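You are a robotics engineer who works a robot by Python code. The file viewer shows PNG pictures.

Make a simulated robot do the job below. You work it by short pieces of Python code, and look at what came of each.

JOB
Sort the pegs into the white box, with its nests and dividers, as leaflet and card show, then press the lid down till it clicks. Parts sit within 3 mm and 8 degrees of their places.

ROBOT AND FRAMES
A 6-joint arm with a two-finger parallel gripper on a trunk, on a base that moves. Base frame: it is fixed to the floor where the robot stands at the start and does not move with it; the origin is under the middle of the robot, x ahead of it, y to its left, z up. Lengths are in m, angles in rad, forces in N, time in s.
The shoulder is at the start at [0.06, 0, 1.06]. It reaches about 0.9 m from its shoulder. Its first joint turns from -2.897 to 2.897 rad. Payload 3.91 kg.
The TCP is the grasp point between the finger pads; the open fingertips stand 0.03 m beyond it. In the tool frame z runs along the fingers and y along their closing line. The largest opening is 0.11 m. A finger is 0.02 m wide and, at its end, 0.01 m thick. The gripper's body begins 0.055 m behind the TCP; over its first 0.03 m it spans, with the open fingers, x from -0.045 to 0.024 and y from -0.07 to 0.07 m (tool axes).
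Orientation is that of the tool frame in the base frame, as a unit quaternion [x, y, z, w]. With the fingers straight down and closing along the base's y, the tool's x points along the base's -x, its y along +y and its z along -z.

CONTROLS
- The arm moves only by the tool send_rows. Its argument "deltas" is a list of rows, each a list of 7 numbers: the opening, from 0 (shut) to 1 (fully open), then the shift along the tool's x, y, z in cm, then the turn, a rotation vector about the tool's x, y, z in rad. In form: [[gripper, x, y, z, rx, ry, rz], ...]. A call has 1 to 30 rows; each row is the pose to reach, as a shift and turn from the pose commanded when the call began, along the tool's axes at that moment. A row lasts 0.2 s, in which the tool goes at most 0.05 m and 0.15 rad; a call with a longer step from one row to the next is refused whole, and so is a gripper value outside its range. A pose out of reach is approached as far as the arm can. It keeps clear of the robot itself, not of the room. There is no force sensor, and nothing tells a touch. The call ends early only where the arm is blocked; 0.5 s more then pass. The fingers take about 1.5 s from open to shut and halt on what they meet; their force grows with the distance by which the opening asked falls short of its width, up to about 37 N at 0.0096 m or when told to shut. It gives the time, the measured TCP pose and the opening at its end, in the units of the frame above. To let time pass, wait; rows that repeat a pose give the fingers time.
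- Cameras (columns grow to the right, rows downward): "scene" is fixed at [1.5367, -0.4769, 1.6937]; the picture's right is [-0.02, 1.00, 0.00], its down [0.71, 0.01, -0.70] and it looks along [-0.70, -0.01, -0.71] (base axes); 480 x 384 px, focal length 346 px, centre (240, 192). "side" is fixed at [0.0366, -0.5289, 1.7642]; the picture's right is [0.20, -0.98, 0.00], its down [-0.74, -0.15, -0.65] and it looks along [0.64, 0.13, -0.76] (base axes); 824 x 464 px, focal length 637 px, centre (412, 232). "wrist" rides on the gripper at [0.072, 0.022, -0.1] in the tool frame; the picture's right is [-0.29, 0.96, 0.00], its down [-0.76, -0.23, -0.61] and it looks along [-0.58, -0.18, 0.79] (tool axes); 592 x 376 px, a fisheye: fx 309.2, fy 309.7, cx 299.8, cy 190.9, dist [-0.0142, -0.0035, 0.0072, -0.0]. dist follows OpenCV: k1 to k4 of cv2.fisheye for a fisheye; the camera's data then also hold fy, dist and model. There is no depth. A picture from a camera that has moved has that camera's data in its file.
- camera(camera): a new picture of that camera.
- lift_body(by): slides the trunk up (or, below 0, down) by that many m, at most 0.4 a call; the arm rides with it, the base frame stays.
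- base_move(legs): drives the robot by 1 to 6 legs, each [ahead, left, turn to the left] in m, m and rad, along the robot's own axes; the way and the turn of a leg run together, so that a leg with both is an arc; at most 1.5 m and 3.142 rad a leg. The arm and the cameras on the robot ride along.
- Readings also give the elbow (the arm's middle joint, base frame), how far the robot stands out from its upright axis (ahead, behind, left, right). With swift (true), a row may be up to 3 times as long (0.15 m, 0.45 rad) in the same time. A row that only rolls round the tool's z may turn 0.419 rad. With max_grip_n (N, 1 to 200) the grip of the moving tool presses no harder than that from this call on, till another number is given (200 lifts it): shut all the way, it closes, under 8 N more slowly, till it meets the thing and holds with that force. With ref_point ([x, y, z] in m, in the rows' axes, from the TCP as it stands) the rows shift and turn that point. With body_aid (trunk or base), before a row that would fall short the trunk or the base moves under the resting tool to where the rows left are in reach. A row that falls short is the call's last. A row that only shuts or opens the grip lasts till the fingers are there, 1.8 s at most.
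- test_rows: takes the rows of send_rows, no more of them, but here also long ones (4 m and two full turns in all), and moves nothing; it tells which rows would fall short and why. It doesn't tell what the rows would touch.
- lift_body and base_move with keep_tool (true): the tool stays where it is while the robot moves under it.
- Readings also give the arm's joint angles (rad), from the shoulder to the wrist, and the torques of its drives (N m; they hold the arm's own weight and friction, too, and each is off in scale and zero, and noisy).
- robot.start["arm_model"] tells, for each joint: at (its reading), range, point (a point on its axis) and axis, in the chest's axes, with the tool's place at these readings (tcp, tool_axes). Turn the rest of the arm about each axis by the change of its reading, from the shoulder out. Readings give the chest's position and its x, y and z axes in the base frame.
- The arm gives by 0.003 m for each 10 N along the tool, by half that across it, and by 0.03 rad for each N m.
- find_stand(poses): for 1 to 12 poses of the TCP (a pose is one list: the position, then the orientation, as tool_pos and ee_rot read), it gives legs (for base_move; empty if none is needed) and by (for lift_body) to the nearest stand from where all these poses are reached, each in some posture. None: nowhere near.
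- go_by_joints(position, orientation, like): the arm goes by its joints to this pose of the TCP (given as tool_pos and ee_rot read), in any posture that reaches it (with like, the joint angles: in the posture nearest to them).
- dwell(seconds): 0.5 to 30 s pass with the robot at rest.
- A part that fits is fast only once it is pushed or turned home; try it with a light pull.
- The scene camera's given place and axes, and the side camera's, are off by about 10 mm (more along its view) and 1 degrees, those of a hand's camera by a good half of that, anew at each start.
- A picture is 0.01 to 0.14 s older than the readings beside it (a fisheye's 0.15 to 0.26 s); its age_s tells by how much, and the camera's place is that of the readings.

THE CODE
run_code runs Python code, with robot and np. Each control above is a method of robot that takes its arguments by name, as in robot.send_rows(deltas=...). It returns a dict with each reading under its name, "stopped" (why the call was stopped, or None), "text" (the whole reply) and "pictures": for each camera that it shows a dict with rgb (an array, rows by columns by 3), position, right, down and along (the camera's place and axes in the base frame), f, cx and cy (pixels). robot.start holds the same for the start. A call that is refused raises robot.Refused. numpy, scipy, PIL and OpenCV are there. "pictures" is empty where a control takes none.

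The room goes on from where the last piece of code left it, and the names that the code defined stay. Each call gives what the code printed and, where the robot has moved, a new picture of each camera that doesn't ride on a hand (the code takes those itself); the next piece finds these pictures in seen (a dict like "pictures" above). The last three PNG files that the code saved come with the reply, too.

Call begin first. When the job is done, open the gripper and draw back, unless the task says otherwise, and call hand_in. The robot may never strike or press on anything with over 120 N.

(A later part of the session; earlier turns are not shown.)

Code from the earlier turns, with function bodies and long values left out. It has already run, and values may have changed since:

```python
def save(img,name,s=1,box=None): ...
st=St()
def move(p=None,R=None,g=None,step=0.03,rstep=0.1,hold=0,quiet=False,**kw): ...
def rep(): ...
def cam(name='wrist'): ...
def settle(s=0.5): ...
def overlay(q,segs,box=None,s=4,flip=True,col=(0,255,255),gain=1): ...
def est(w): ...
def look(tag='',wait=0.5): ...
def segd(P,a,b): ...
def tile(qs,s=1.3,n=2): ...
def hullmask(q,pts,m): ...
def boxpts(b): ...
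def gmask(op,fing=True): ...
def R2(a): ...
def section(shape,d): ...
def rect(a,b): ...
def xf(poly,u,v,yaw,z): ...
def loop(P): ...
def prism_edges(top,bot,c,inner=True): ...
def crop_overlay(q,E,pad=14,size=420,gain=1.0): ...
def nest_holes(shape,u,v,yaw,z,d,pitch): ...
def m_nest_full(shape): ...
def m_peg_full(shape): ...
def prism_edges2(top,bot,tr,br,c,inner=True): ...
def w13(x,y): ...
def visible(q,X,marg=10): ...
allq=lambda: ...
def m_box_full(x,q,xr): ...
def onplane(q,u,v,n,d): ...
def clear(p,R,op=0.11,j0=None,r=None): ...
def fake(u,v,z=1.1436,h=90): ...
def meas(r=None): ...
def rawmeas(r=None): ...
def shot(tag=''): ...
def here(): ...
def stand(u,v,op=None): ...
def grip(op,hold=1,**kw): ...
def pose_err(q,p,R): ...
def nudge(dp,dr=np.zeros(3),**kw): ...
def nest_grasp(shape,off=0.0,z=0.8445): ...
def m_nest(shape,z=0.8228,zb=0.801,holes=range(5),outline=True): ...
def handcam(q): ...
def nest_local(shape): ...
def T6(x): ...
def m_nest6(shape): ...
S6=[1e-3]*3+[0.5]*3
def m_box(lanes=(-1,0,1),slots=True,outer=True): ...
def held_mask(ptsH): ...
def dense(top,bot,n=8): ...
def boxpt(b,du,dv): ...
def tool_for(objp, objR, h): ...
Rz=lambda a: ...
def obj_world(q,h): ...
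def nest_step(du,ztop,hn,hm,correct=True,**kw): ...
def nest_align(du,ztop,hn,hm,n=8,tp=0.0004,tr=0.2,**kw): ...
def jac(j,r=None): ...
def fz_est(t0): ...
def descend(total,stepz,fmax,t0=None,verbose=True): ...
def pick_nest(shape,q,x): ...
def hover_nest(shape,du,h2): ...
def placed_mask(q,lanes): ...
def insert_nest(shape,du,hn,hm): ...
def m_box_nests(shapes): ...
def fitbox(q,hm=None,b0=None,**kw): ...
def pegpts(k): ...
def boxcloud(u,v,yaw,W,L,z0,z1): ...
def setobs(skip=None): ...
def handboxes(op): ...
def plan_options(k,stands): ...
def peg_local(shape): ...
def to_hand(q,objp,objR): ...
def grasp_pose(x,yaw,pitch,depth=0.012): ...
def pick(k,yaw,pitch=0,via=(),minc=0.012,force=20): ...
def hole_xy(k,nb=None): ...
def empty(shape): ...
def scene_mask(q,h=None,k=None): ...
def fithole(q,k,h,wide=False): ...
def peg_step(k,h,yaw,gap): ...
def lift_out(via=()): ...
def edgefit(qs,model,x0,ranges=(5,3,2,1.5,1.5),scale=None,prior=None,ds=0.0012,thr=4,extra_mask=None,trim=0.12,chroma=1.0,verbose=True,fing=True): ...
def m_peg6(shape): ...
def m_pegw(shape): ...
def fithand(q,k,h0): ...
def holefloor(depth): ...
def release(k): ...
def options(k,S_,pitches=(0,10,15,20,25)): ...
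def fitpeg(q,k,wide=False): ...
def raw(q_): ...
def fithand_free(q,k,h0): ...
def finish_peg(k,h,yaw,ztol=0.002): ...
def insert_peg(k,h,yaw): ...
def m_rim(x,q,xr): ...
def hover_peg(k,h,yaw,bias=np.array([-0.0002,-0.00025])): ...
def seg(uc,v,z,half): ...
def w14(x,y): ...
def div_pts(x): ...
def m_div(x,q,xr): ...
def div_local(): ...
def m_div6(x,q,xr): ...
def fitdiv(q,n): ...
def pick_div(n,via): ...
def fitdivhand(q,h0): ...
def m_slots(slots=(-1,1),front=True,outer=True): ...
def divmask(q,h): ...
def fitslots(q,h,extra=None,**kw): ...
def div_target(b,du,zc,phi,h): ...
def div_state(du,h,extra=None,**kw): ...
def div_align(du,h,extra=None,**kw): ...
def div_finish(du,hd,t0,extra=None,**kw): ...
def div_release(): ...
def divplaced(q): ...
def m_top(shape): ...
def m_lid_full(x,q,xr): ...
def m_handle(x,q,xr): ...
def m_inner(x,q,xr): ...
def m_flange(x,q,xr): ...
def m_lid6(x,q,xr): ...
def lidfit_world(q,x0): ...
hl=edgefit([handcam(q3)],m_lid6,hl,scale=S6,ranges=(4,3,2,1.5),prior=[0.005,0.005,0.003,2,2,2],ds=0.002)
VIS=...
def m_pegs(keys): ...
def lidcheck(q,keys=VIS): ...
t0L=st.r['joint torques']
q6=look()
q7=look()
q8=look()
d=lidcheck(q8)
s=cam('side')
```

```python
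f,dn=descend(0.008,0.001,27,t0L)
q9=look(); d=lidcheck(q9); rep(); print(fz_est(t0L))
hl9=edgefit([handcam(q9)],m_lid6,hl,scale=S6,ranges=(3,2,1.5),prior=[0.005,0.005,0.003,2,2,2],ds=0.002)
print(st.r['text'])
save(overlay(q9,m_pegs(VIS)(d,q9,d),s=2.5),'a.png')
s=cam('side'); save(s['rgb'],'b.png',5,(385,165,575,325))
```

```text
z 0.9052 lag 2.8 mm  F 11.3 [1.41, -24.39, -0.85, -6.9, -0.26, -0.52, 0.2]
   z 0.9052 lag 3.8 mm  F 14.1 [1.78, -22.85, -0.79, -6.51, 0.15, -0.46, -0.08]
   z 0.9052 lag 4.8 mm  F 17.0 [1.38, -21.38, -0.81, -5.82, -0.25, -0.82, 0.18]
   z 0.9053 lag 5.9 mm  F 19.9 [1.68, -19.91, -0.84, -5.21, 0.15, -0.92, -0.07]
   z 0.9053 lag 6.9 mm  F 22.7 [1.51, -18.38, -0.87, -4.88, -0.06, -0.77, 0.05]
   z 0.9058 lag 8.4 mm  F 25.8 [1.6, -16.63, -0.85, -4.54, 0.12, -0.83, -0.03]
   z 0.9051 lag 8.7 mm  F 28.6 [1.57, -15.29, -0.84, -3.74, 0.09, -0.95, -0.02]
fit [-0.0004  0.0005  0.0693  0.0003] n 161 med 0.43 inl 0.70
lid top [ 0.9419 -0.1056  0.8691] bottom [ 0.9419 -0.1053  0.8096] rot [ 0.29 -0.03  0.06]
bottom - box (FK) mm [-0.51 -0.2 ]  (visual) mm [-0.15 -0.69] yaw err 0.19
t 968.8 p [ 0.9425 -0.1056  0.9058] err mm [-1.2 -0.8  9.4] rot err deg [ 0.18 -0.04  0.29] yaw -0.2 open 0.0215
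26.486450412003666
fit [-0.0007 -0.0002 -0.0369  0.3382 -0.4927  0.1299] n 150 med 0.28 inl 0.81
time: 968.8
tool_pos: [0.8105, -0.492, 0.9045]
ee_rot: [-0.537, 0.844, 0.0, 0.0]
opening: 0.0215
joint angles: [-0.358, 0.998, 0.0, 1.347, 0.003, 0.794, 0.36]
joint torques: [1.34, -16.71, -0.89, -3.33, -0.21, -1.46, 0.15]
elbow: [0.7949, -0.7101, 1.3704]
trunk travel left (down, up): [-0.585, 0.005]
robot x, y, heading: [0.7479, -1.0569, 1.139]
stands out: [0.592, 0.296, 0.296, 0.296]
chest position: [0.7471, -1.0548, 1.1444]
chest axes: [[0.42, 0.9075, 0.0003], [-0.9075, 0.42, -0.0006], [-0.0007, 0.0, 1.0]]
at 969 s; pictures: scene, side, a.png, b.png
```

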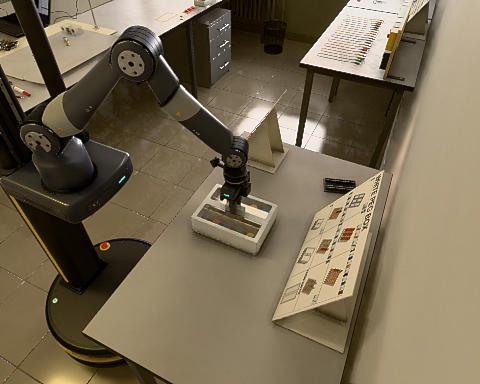

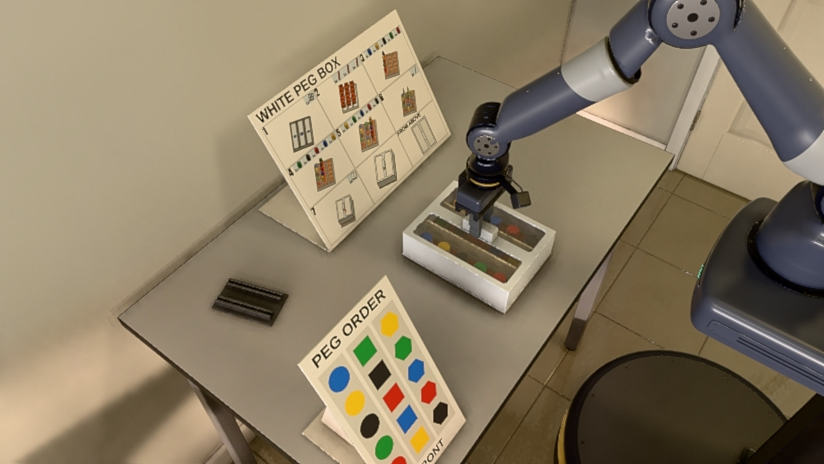

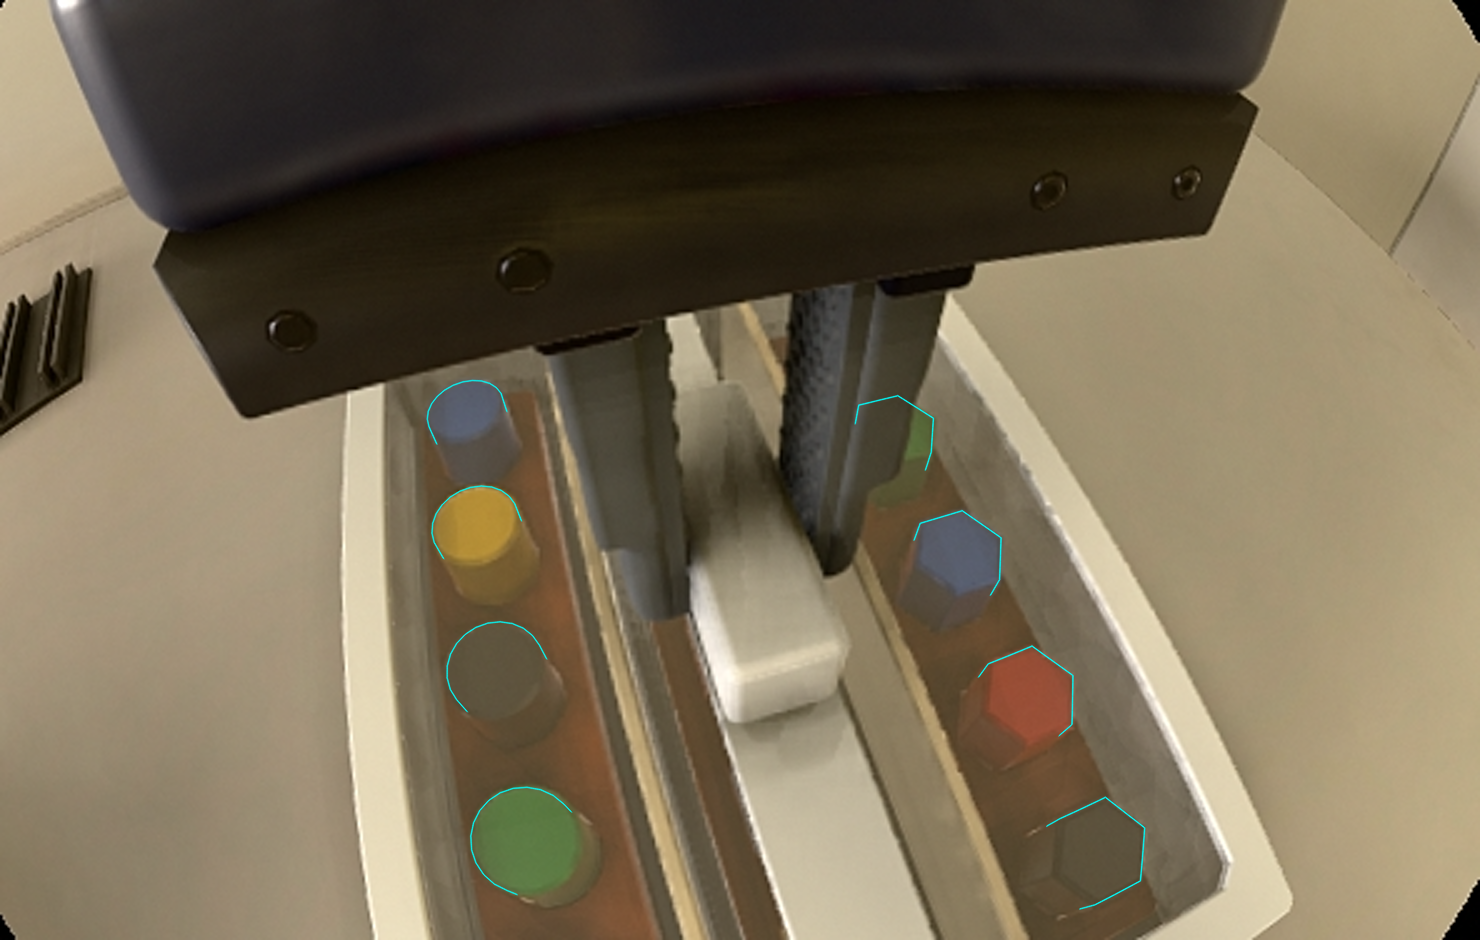

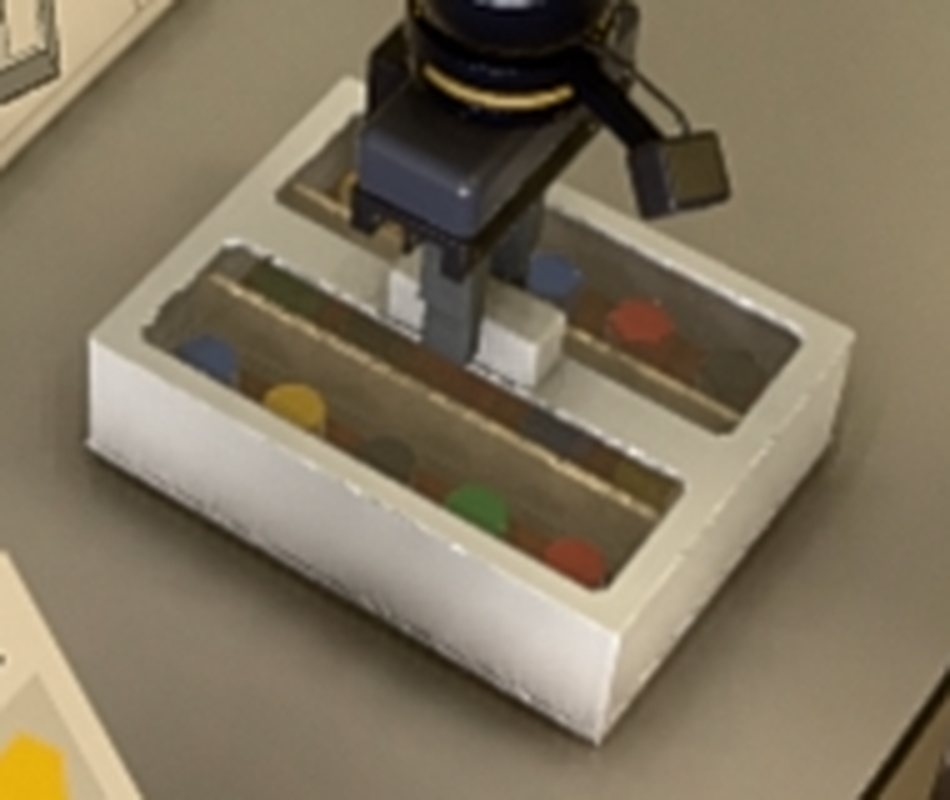

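```python
def rel(q):
    # peg tops relative to the hand
    hq=handcam(q)
    d=edgefit([q],m_pegs(VIS),np.zeros(4),scale=[1e-3,1e-3,0.5,1e-3],ranges=(3,2,1.5),prior=[0.005,0.005,1,0.005],ds=0.002,verbose=False)
    return d
zc=0.9052
move([st.p[0],st.p[1],zc-0.001],step=0.002,tol=0.02); settle(0.5); print(fz_est(t0L))
qa=look()
for i in range(5):
    move(st.p+[0,0,0.001],step=0.002,tol=0.02,quiet=True); settle(0.5)
    pm,_=meas(); f=fz_est(t0L); print('cmd %.4f z %.4f F %.1f'%(st.p[2],pm[2],f),st.r['joint torques'])
    if f<-9 or pm[2]>zc+0.0022: break
qb=look()
print(rel(qa),qa['ep'],rel(qb),qb['ep'])
A=qa['rgb'][::-1,::-1];B=qb['rgb'][::-1,::-1]
D=np.clip(128+3*(B.astype(int)-A.astype(int)),0,255).astype(np.uint8)
save(D,'a.png',2.5)
s2=cam('side'); save(np.hstack([s['rgb'][165:325,385:575],s2['rgb'][165:325,385:575]]),'b.png',4)
```

```text
t 969.9 p [ 0.9427 -0.1043  0.906 ] err mm [-1.   0.4  1.8] rot err deg [ 0.14 -0.05  0.29] yaw -0.2 open 0.0215
3.931683401192357
cmd 0.9052 z 0.9060 F 1.6 [2.08, -29.73, -0.8, -8.02, -0.3, -0.07, 0.16]
cmd 0.9062 z 0.9060 F 1.0 [2.02, -30.07, -0.92, -8.1, -0.3, -0.15, 0.15]
cmd 0.9072 z 0.9060 F -2.4 [2.11, -31.76, -0.82, -8.88, -0.32, -0.07, 0.16]
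cmd 0.9082 z 0.9058 F -6.5 [2.14, -33.8, -0.8, -9.92, -0.31, -0.06, 0.14]
cmd 0.9092 z 0.9081 F -0.2 [0.68, -30.43, -0.9, -8.86, 0.17, -0.09, 0.04]
[ 0.0007  0.002  -0.017  -0.0001] [ 0.9431 -0.104   0.9062] [ 0.0002  0.0008 -0.0788 -0.001 ] [ 0.943  -0.1043  0.9082]
at 976 s; pictures: scene, side, a.png, b.png
```

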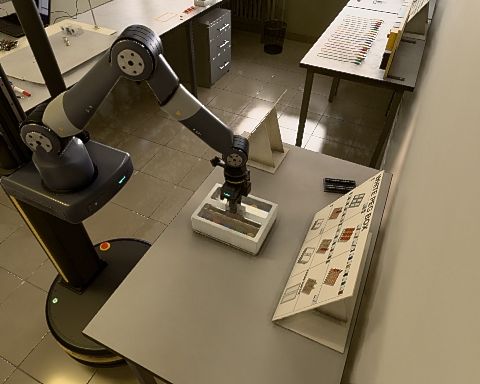

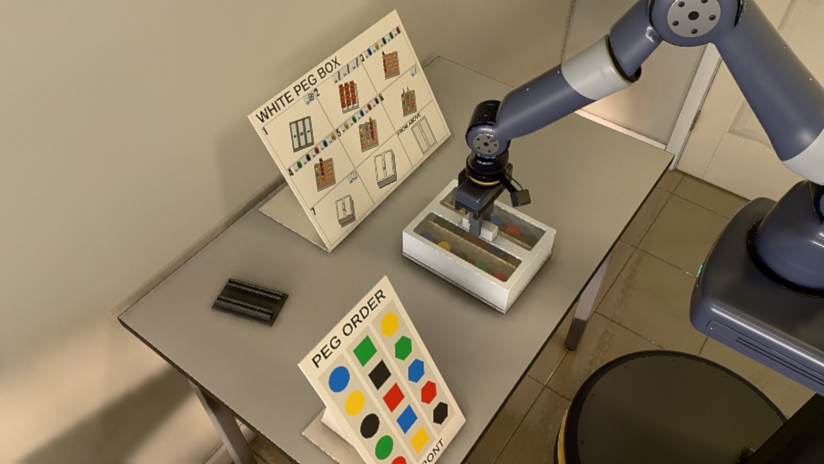

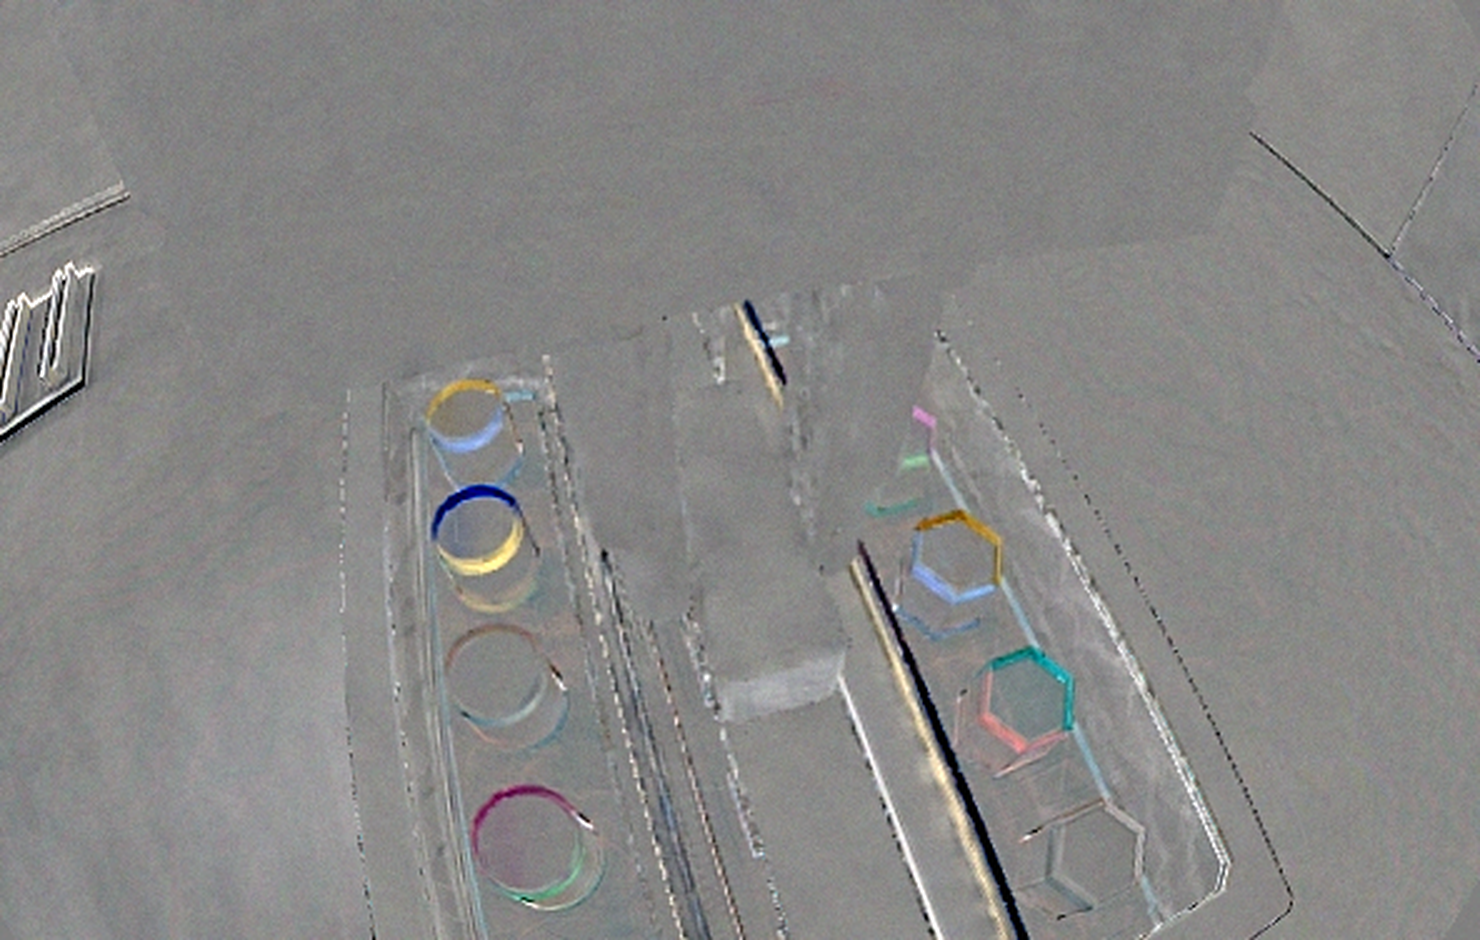

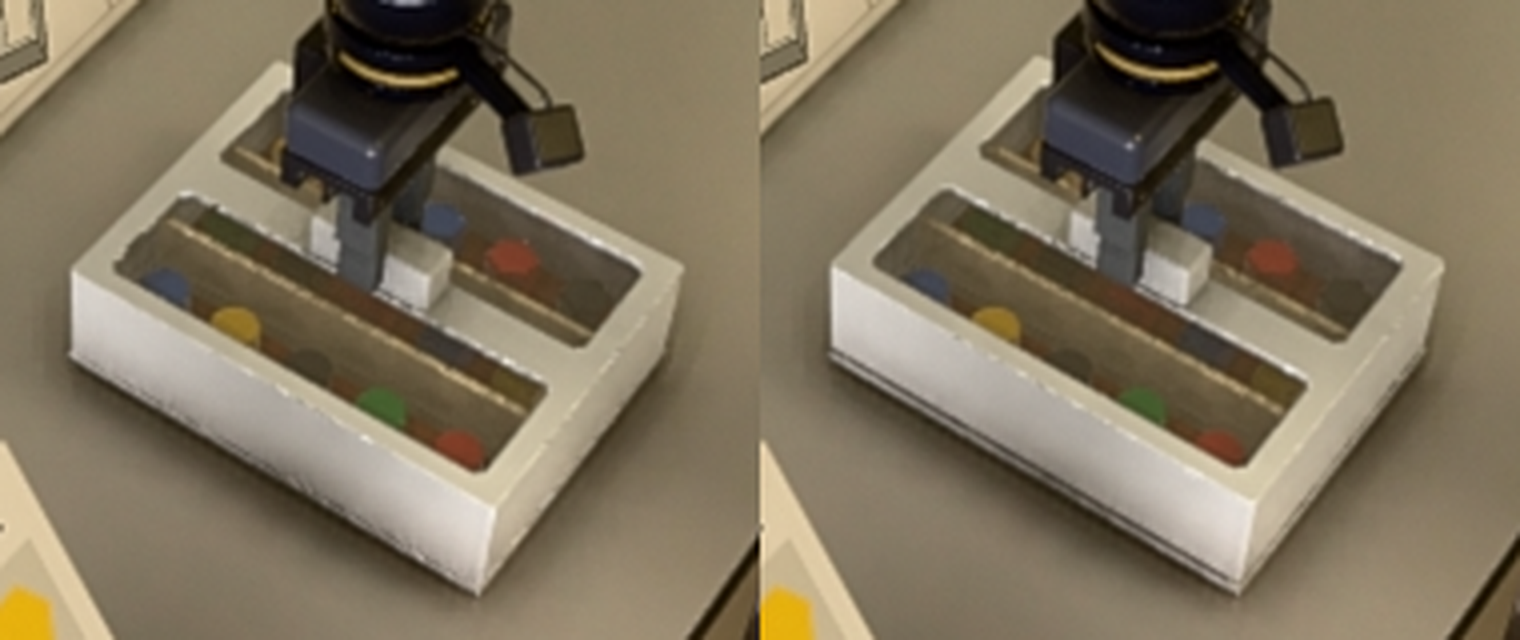

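```python
d=lidcheck(qb)
nudge([-0.0006,0,-0.0005],np.radians([0.0,0.0,0.05]),step=0.002); rep()
f,dn=descend(0.016,0.001,34,t0L)
settle(1.0); print(fz_est(t0L)); rep()
qc=look(); d=lidcheck(qc)
s3=cam('side'); save(np.hstack([s['rgb'][165:325,385:575],s3['rgb'][165:325,385:575]]),'b.png',4)
A=q9['rgb'][::-1,::-1];B=qc['rgb'][::-1,::-1]
save(np.clip(128+3*(B.astype(int)-A.astype(int)),0,255).astype(np.uint8),'a.png',2)
```

```text
fit [ 0.0001  0.0007 -0.0412 -0.0008] n 160 med 0.39 inl 0.75
lid top [ 0.9425 -0.1048  0.8713] bottom [ 0.9425 -0.1047  0.8118] rot [ 0.14 -0.06  0.05]
bottom - box (FK) mm [0.15 0.41]  (visual) mm [ 0.1  -0.28] yaw err 0.29
t 976.0 p [ 0.9418 -0.1045  0.9082] err mm [-1.3  0.3 -0.5] rot err deg [ 0.02 -0.06  0.22] yaw -0.2 open 0.0215
   z 0.9075 lag -0.2 mm  F 0.4 [-0.19, -30.36, -0.88, -8.27, 0.16, 0.05, 0.07]
   z 0.9061 lag -0.6 mm  F 0.2 [-0.45, -30.44, -0.86, -8.39, 0.25, 0.05, 0.09]
   z 0.9048 lag -0.9 mm  F 1.8 [-0.25, -29.58, -0.79, -8.08, 0.33, 0.15, -0.03]
   z 0.9056 lag 0.9 mm  F 5.7 [1.98, -27.64, -0.85, -7.17, 0.09, -0.45, -0.04]
   z 0.9057 lag 2.0 mm  F 3.7 [1.14, -28.72, -0.8, -7.38, 0.24, 0.03, 0.02]
   z 0.9058 lag 3.1 mm  F 9.0 [-0.87, -26.11, -0.85, -6.09, 0.24, -0.79, 0.09]
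   z 0.9058 lag 4.1 mm  F 12.2 [-0.12, -24.07, -0.84, -6.33, 0.29, -0.18, 0.04]
   z 0.9062 lag 5.5 mm  F 15.2 [-0.11, -22.58, -0.84, -5.49, 0.38, -0.65, -0.01]
   z 0.9061 lag 6.4 mm  F 18.2 [-0.15, -21.04, -0.9, -4.99, 0.24, -0.69, 0.09]
   z 0.9057 lag 7.0 mm  F 23.8 [2.61, -17.88, -0.79, -4.42, -0.03, -0.71, -0.01]
   z 0.9057 lag 8.0 mm  F 26.9 [-0.89, -16.34, -0.88, -3.66, 0.25, -0.72, 0.1]
   z 0.9055 lag 8.8 mm  F 29.2 [2.52, -14.94, -0.88, -3.54, 0.01, -0.87, -0.01]
   z 0.9049 lag 9.2 mm  F 32.4 [-0.93, -13.34, -0.91, -2.84, 0.27, -0.88, 0.09]
   z 0.9049 lag 10.2 mm  F 30.3 [0.12, -14.8, -0.84, -2.4, 0.27, -0.96, 0.05]
   z 0.9053 lag 11.6 mm  F 38.0 [-0.15, -10.32, -0.89, -1.96, 0.34, -1.07, 0.05]
36.07845059295631
t 982.9 p [ 0.9426 -0.104   0.9053] err mm [-0.5  0.8 11.6] rot err deg [ 0.06 -0.07  0.23] yaw -0.2 open 0.0215
fit [-0.0003  0.0007  0.1458  0.0004] n 158 med 0.37 inl 0.78
lid top [ 0.9422 -0.1046  0.8685] bottom [ 0.9422 -0.1044  0.809 ] rot [ 0.22 -0.06  0.05]
bottom - box (FK) mm [-0.18  0.69]  (visual) mm [0.08 0.  ] yaw err 0.1
at 983 s; pictures: scene, side, b.png, a.png
```

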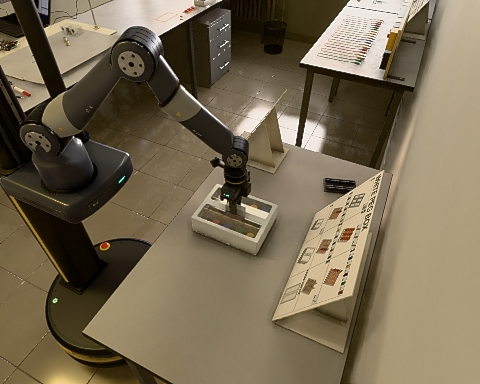

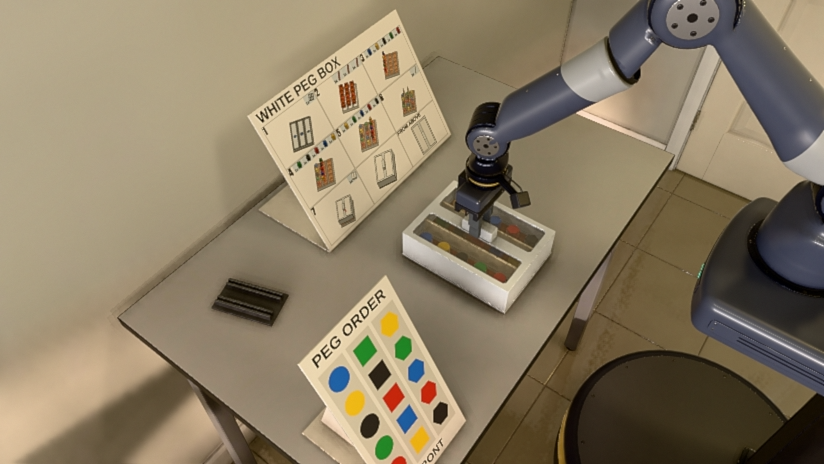

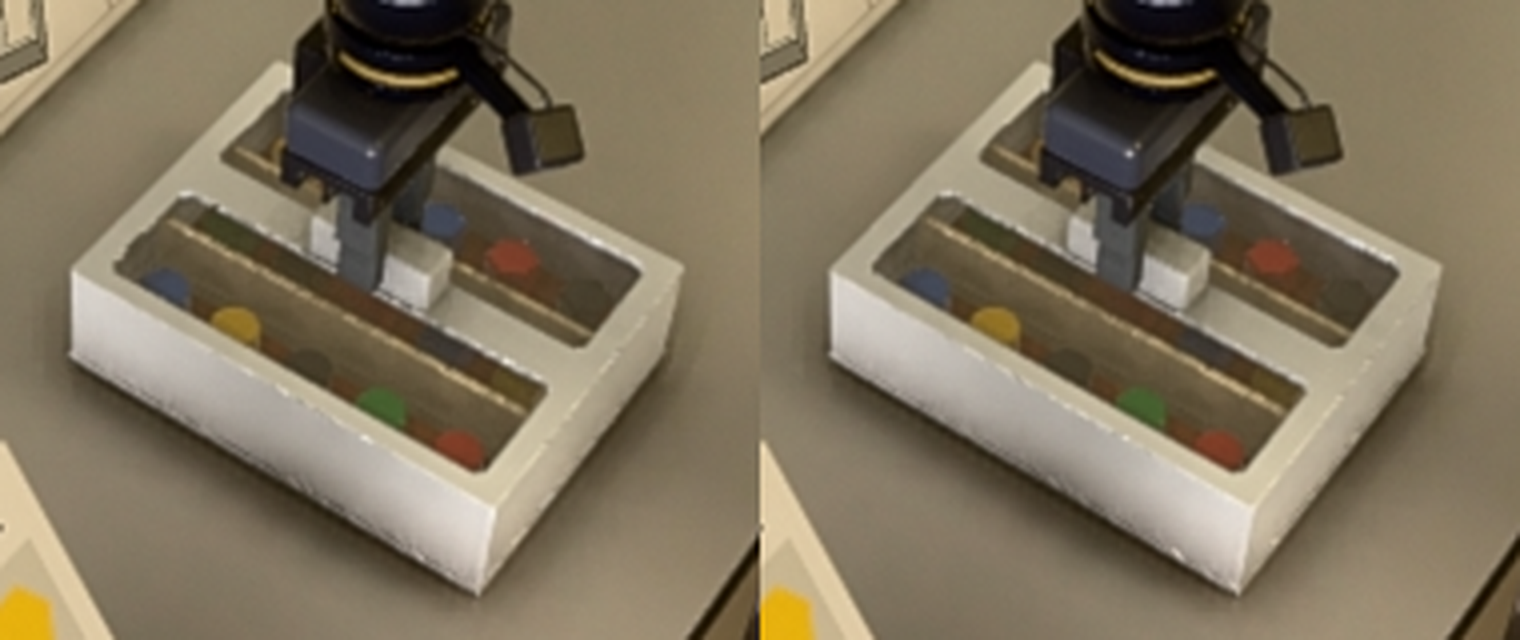

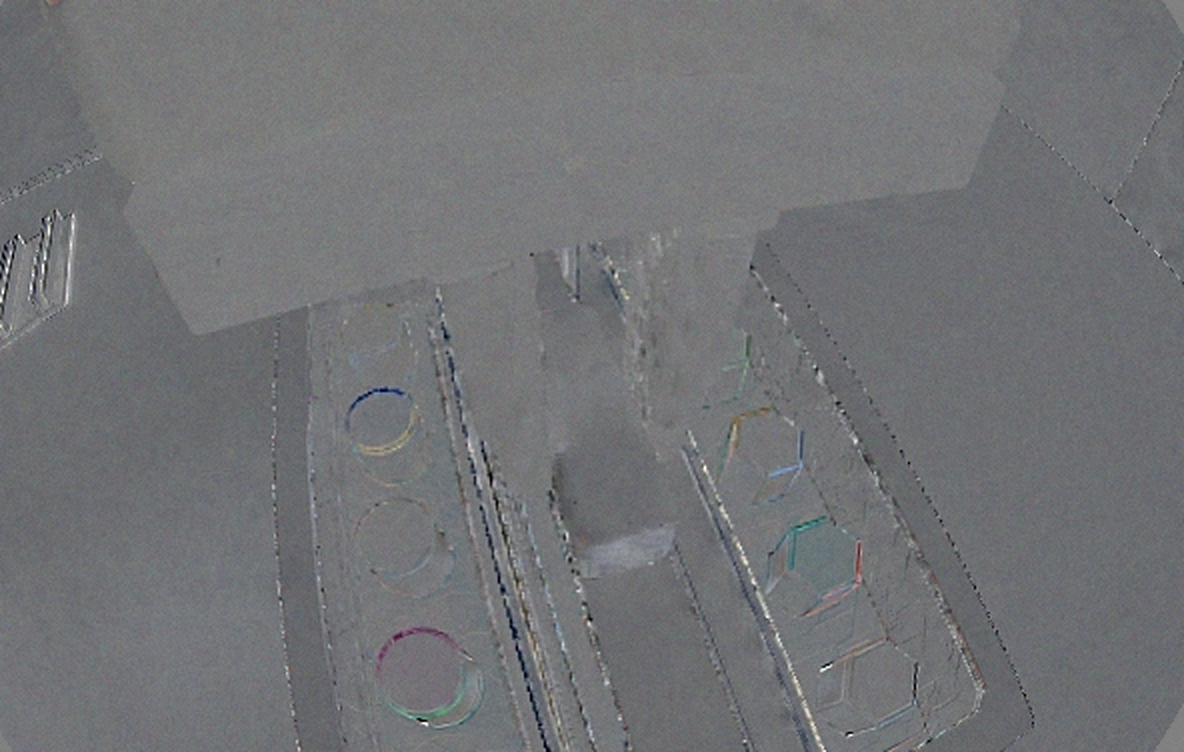

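```python
move([st.p[0],st.p[1],0.9045],step=0.002,tol=0.02); settle(0.5); print(fz_est(t0L))
qa=look()
for i in range(8):
    move(st.p+[0,0,0.0007],step=0.002,tol=0.02,quiet=True); settle(0.5)
    pm,_=meas(); f=fz_est(t0L); print('cmd %.4f z %.4f F %.1f'%(st.p[2],pm[2],f),st.r['joint torques'])
    if f<-3.8 or pm[2]>0.9072 or st.p[2]>0.9078: break
qb=look(); print('F',fz_est(t0L))
print(rel(qa),qa['ep'],rel(qb),qb['ep'])
A=qa['rgb'][::-1,::-1];B=qb['rgb'][::-1,::-1]
save(np.clip(128+3*(B.astype(int)-A.astype(int)),0,255).astype(np.uint8),'a.png',2)
s4=cam('side'); save(np.hstack([s3['rgb'][165:325,385:575],s4['rgb'][165:325,385:575]]),'b.png',4)
```

```text
t 985.0 p [ 0.9419 -0.104   0.9052] err mm [-1.2  0.8  0.7] rot err deg [ 0.06 -0.04  0.2 ] yaw -0.2 open 0.0215
4.841976020777844
cmd 0.9052 z 0.9050 F 1.3 [0.47, -29.95, -0.89, -7.98, 0.11, -0.23, 0.09]
cmd 0.9059 z 0.9050 F 1.4 [0.19, -29.98, -0.76, -7.72, 0.01, -0.26, 0.1]
cmd 0.9066 z 0.9064 F 0.1 [0.11, -30.67, -0.93, -7.95, 0.26, 0.06, 0.07]
cmd 0.9073 z 0.9069 F -0.5 [0.68, -30.88, -0.86, -8.33, 0.18, -0.1, 0.03]
cmd 0.9080 z 0.9081 F -0.4 [0.46, -30.89, -0.82, -8.15, 0.24, -0.06, 0.07]
F -0.4066872527114246
[-0.0001  0.001  -0.0602 -0.0001] [ 0.942  -0.1043  0.9055] [-0.0007  0.0006  0.1092  0.0008] [ 0.9418 -0.1041  0.9078]
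at 991 s; pictures: scene, side, a.png, b.png
```

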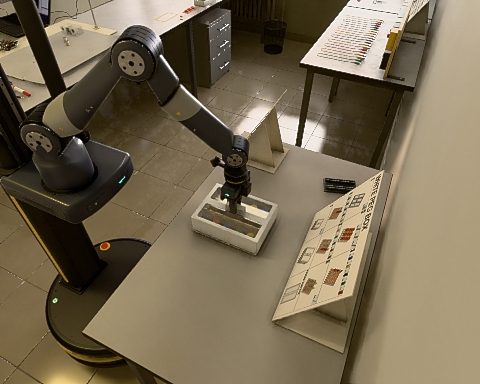

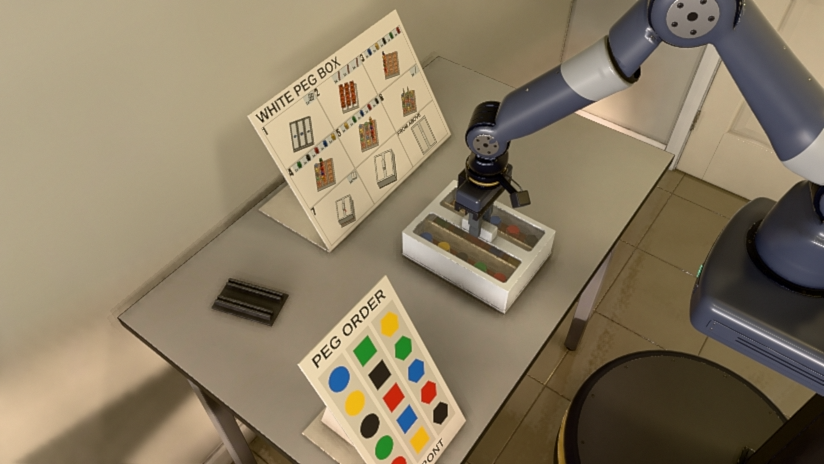

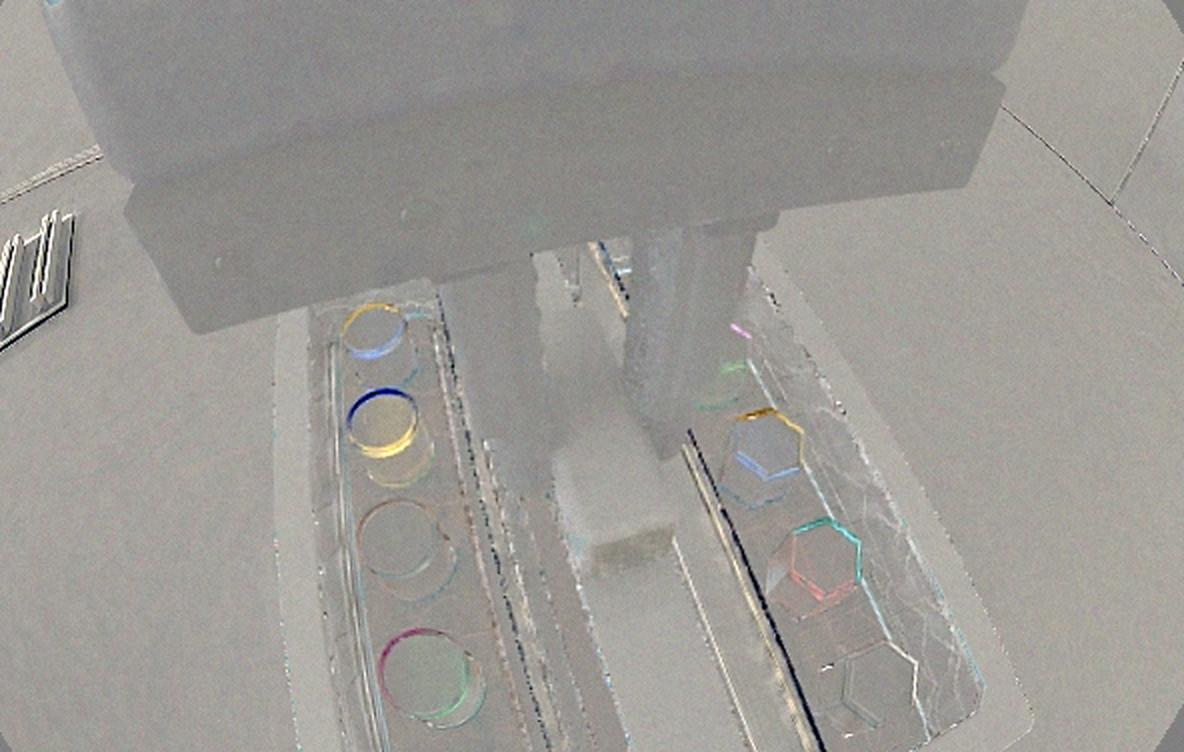

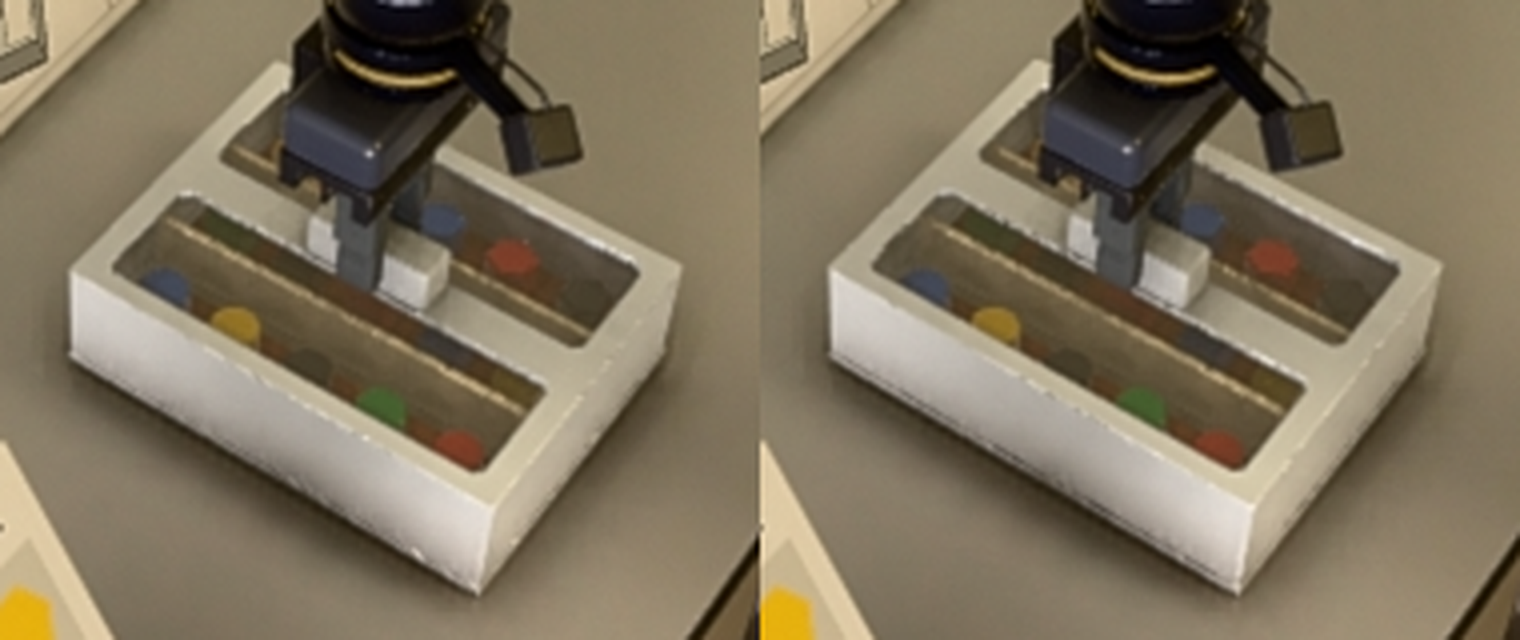

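```python
for i in range(6):
    move(st.p+[0,0,0.004],step=0.002,quiet=True); print('z %.4f F %.1f'%(meas()[0][2],fz_est(t0L)))
settle(1.0)
qd=look(); d=lidcheck(qd); rep()
hl10=edgefit([handcam(qd)],m_lid6,hl,scale=S6,ranges=(3,2,1.5),prior=[0.005,0.005,0.003,2,2,2],ds=0.002)
save(overlay(qd,m_pegs(VIS)(d,qd,d),s=2.5),'a.png')
s5=cam('side'); save(s5['rgb'],'b.png',5,(385,165,575,325))
```

```text
z 0.9115 F -1.2
z 0.9153 F -1.6
z 0.9193 F 1.1
z 0.9239 F 0.7
z 0.9276 F -0.4
z 0.9314 F -0.7
fit [ 0.0005  0.0007 -0.1277  0.0002] n 165 med 0.35 inl 0.80
lid top [ 0.9423 -0.1042  0.8945] bottom [ 0.9423 -0.104   0.835 ] rot [ 0.2  -0.04 -0.09]
bottom - box (FK) mm [-0.1  1.1]  (visual) mm [-0.59  0.4 ] yaw err 0.24
t 997.3 p [ 0.9429 -0.1036  0.9314] err mm [-0.2  1.2 -0.6] rot err deg [ 0.06 -0.04  0.08] yaw -0.3 open 0.0215
fit [-0.0007  0.0003 -0.0368  0.4801 -0.3058  0.1391] n 154 med 0.40 inl 0.74
at 997 s; pictures: scene, side, a.png, b.png
```

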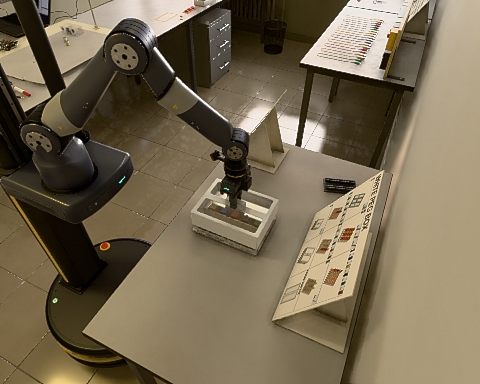

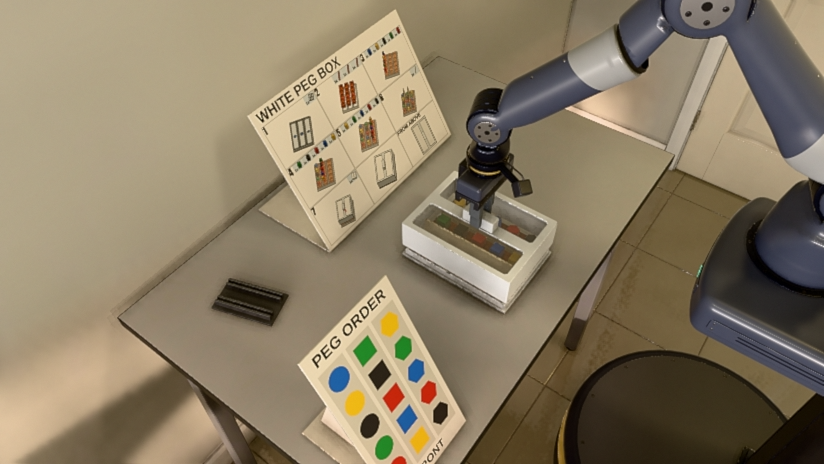

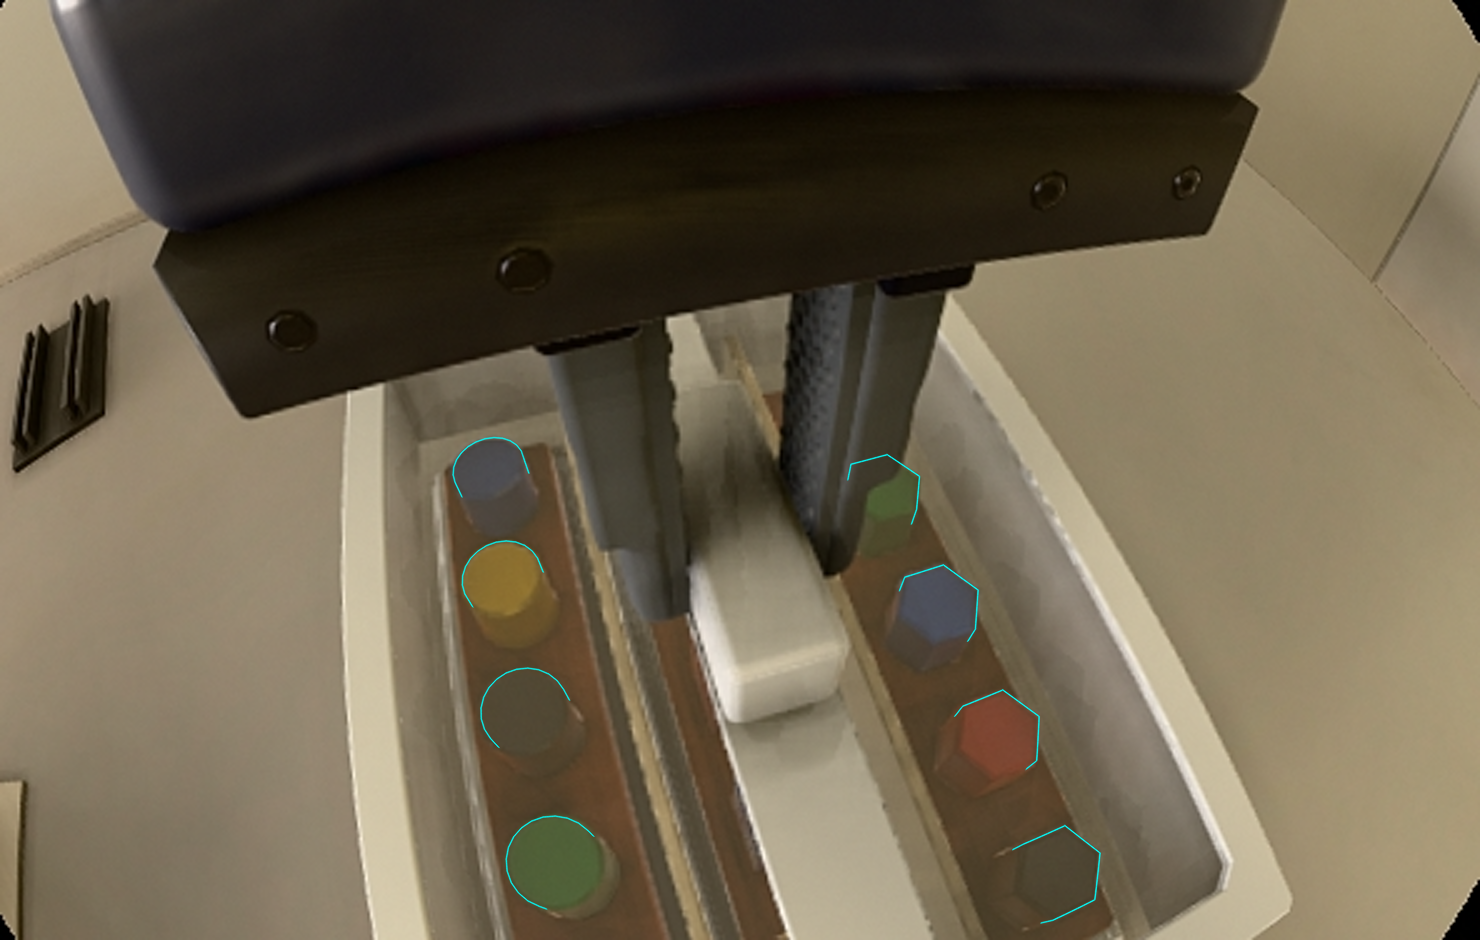

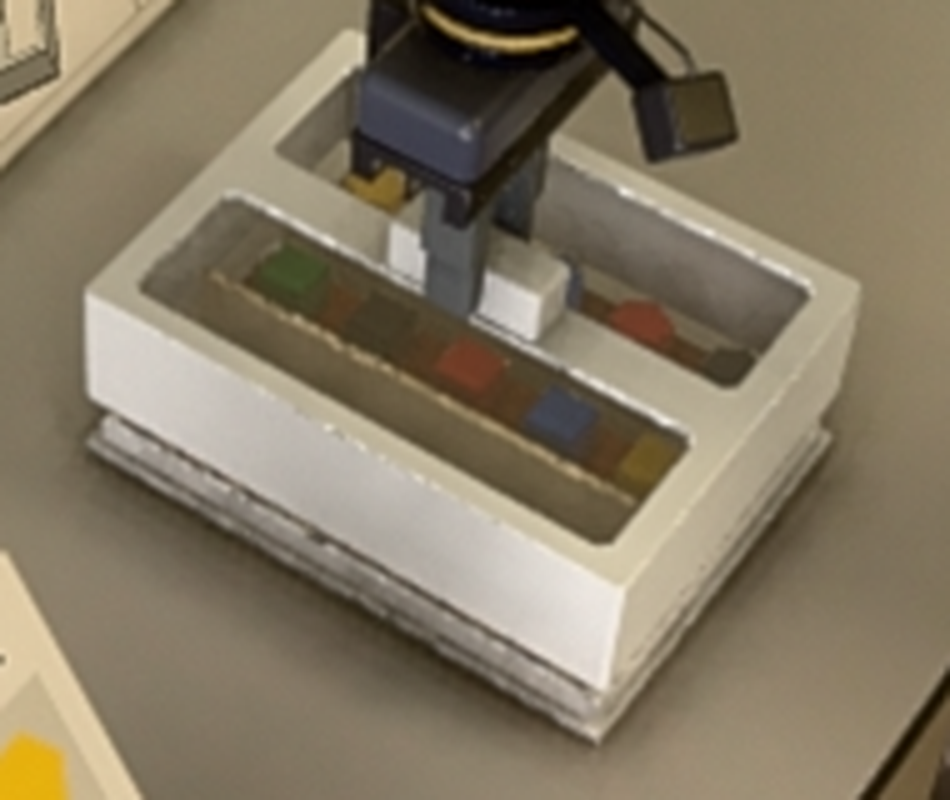

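```python
nudge([0.0002,-0.0001,-0.004],step=0.002)
f,dn=descend(0.008,0.002,5,t0L)
qe=look(); d=lidcheck(qe)
f,dn=descend(0.012,0.001,5,t0L)
print('---')
if f<5:
    f,dn=descend(0.014,0.001,24,t0L)
settle(1.0); print(fz_est(t0L)); rep()
qf=look(); d=lidcheck(qf)
s6=cam('side'); save(s6['rgb'],'b.png',5,(385,165,575,325))
```

```text
z 0.9259 lag -0.1 mm  F 0.6 [0.11, -30.25, -0.88, -8.29, 0.16, -0.04, 0.03]
   z 0.9241 lag 0.1 mm  F 1.7 [-0.26, -29.48, -0.83, -8.51, 0.17, -0.03, 0.06]
   z 0.9220 lag -0.0 mm  F 0.3 [0.16, -30.43, -0.95, -8.28, 0.19, -0.01, 0.03]
   z 0.9193 lag -0.7 mm  F 0.2 [0.5, -30.55, -0.9, -8.12, 0.16, 0.07, 0.03]
fit [-0.      0.0004 -0.0998 -0.0003] n 166 med 0.33 inl 0.77
lid top [ 0.9423 -0.1056  0.8824] bottom [ 0.9424 -0.1054  0.8229] rot [ 0.13 -0.06 -0.05]
bottom - box (FK) mm [-0.01 -0.33]  (visual) mm [ 0.01 -0.78] yaw err 0.25
   z 0.9192 lag 0.2 mm  F 0.9 [0.0, -30.01, -0.83, -8.38, 0.15, -0.01, 0.06]
   z 0.9174 lag -0.6 mm  F -1.3 [1.2, -31.27, -0.9, -8.54, 0.17, 0.15, 0.0]
   z 0.9175 lag 0.5 mm  F 0.6 [-0.03, -30.19, -0.83, -8.35, 0.15, -0.05, 0.06]
   z 0.9157 lag -0.3 mm  F 0.2 [1.02, -30.37, -0.91, -8.47, 0.26, 0.17, 0.01]
   z 0.9152 lag 0.2 mm  F 0.7 [0.27, -30.15, -0.77, -8.35, 0.24, 0.03, 0.03]
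   z 0.9140 lag 0.0 mm  F -0.5 [0.8, -30.8, -0.83, -8.41, 0.15, -0.34, 0.06]
   z 0.9136 lag 0.6 mm  F -1.5 [0.5, -31.31, -0.99, -8.74, 0.22, -0.01, 0.07]
   z 0.9121 lag 0.1 mm  F -0.4 [1.28, -30.56, -0.93, -8.87, 0.23, -0.12, 0.03]
   z 0.9112 lag 0.2 mm  F -0.6 [0.22, -30.95, -0.93, -8.28, 0.14, -0.14, 0.05]
   z 0.9099 lag -0.1 mm  F -1.5 [-0.1, -31.55, -0.84, -8.18, 0.11, -0.03, 0.09]
   z 0.9086 lag -0.4 mm  F -1.4 [-0.03, -31.57, -0.9, -7.98, 0.08, -0.12, 0.08]
   z 0.9074 lag -0.6 mm  F -1.8 [0.22, -31.53, -0.88, -8.54, 0.2, 0.06, 0.01]
---
   z 0.9065 lag -0.5 mm  F -2.2 [0.29, -31.88, -0.86, -8.36, 0.1, -0.24, 0.07]
   z 0.9055 lag -0.5 mm  F -0.7 [0.13, -31.08, -0.84, -8.1, 0.08, -0.09, 0.11]
   z 0.9055 lag 0.5 mm  F 0.3 [0.46, -30.42, -0.92, -8.25, 0.19, -0.08, 0.07]
   z 0.9060 lag 2.0 mm  F 6.7 [0.05, -26.98, -0.87, -7.25, 0.52, -0.8, -0.06]
   z 0.9060 lag 3.0 mm  F 6.0 [-0.35, -27.27, -0.9, -7.65, 0.08, -0.58, 0.21]
   z 0.9059 lag 3.9 mm  F 11.1 [2.17, -24.69, -0.91, -6.41, 0.22, -0.58, -0.1]
   z 0.9060 lag 5.0 mm  F 14.4 [-0.96, -22.82, -0.93, -6.21, 0.18, -0.49, 0.2]
   z 0.9060 lag 6.0 mm  F 17.0 [2.31, -21.31, -0.94, -5.96, 0.15, -0.56, -0.08]
   z 0.9064 lag 7.4 mm  F 18.3 [-1.32, -20.3, -0.89, -6.51, 0.29, -1.49, 0.17]
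   z 0.9058 lag 7.8 mm  F 26.0 [1.12, -16.52, -0.88, -4.5, -0.12, -0.83, 0.15]
23.416048693200167
t 1012.4 p [ 0.9415 -0.1044  0.9066] err mm [-1.8  0.5  8.6] rot err deg [ 0.18 -0.04  0.24] yaw -0.2 open 0.0215
fit [-0.0008  0.0006  0.039   0.0005] n 160 med 0.33 inl 0.71
lid top [ 0.9413 -0.1055  0.8693] bottom [ 0.9414 -0.1052  0.8098] rot [ 0.26 -0.06  0.06]
bottom - box (FK) mm [-1.02 -0.1 ]  (visual) mm [-0.25 -0.69] yaw err 0.22
at 1013 s; pictures: scene, side, b.png
```

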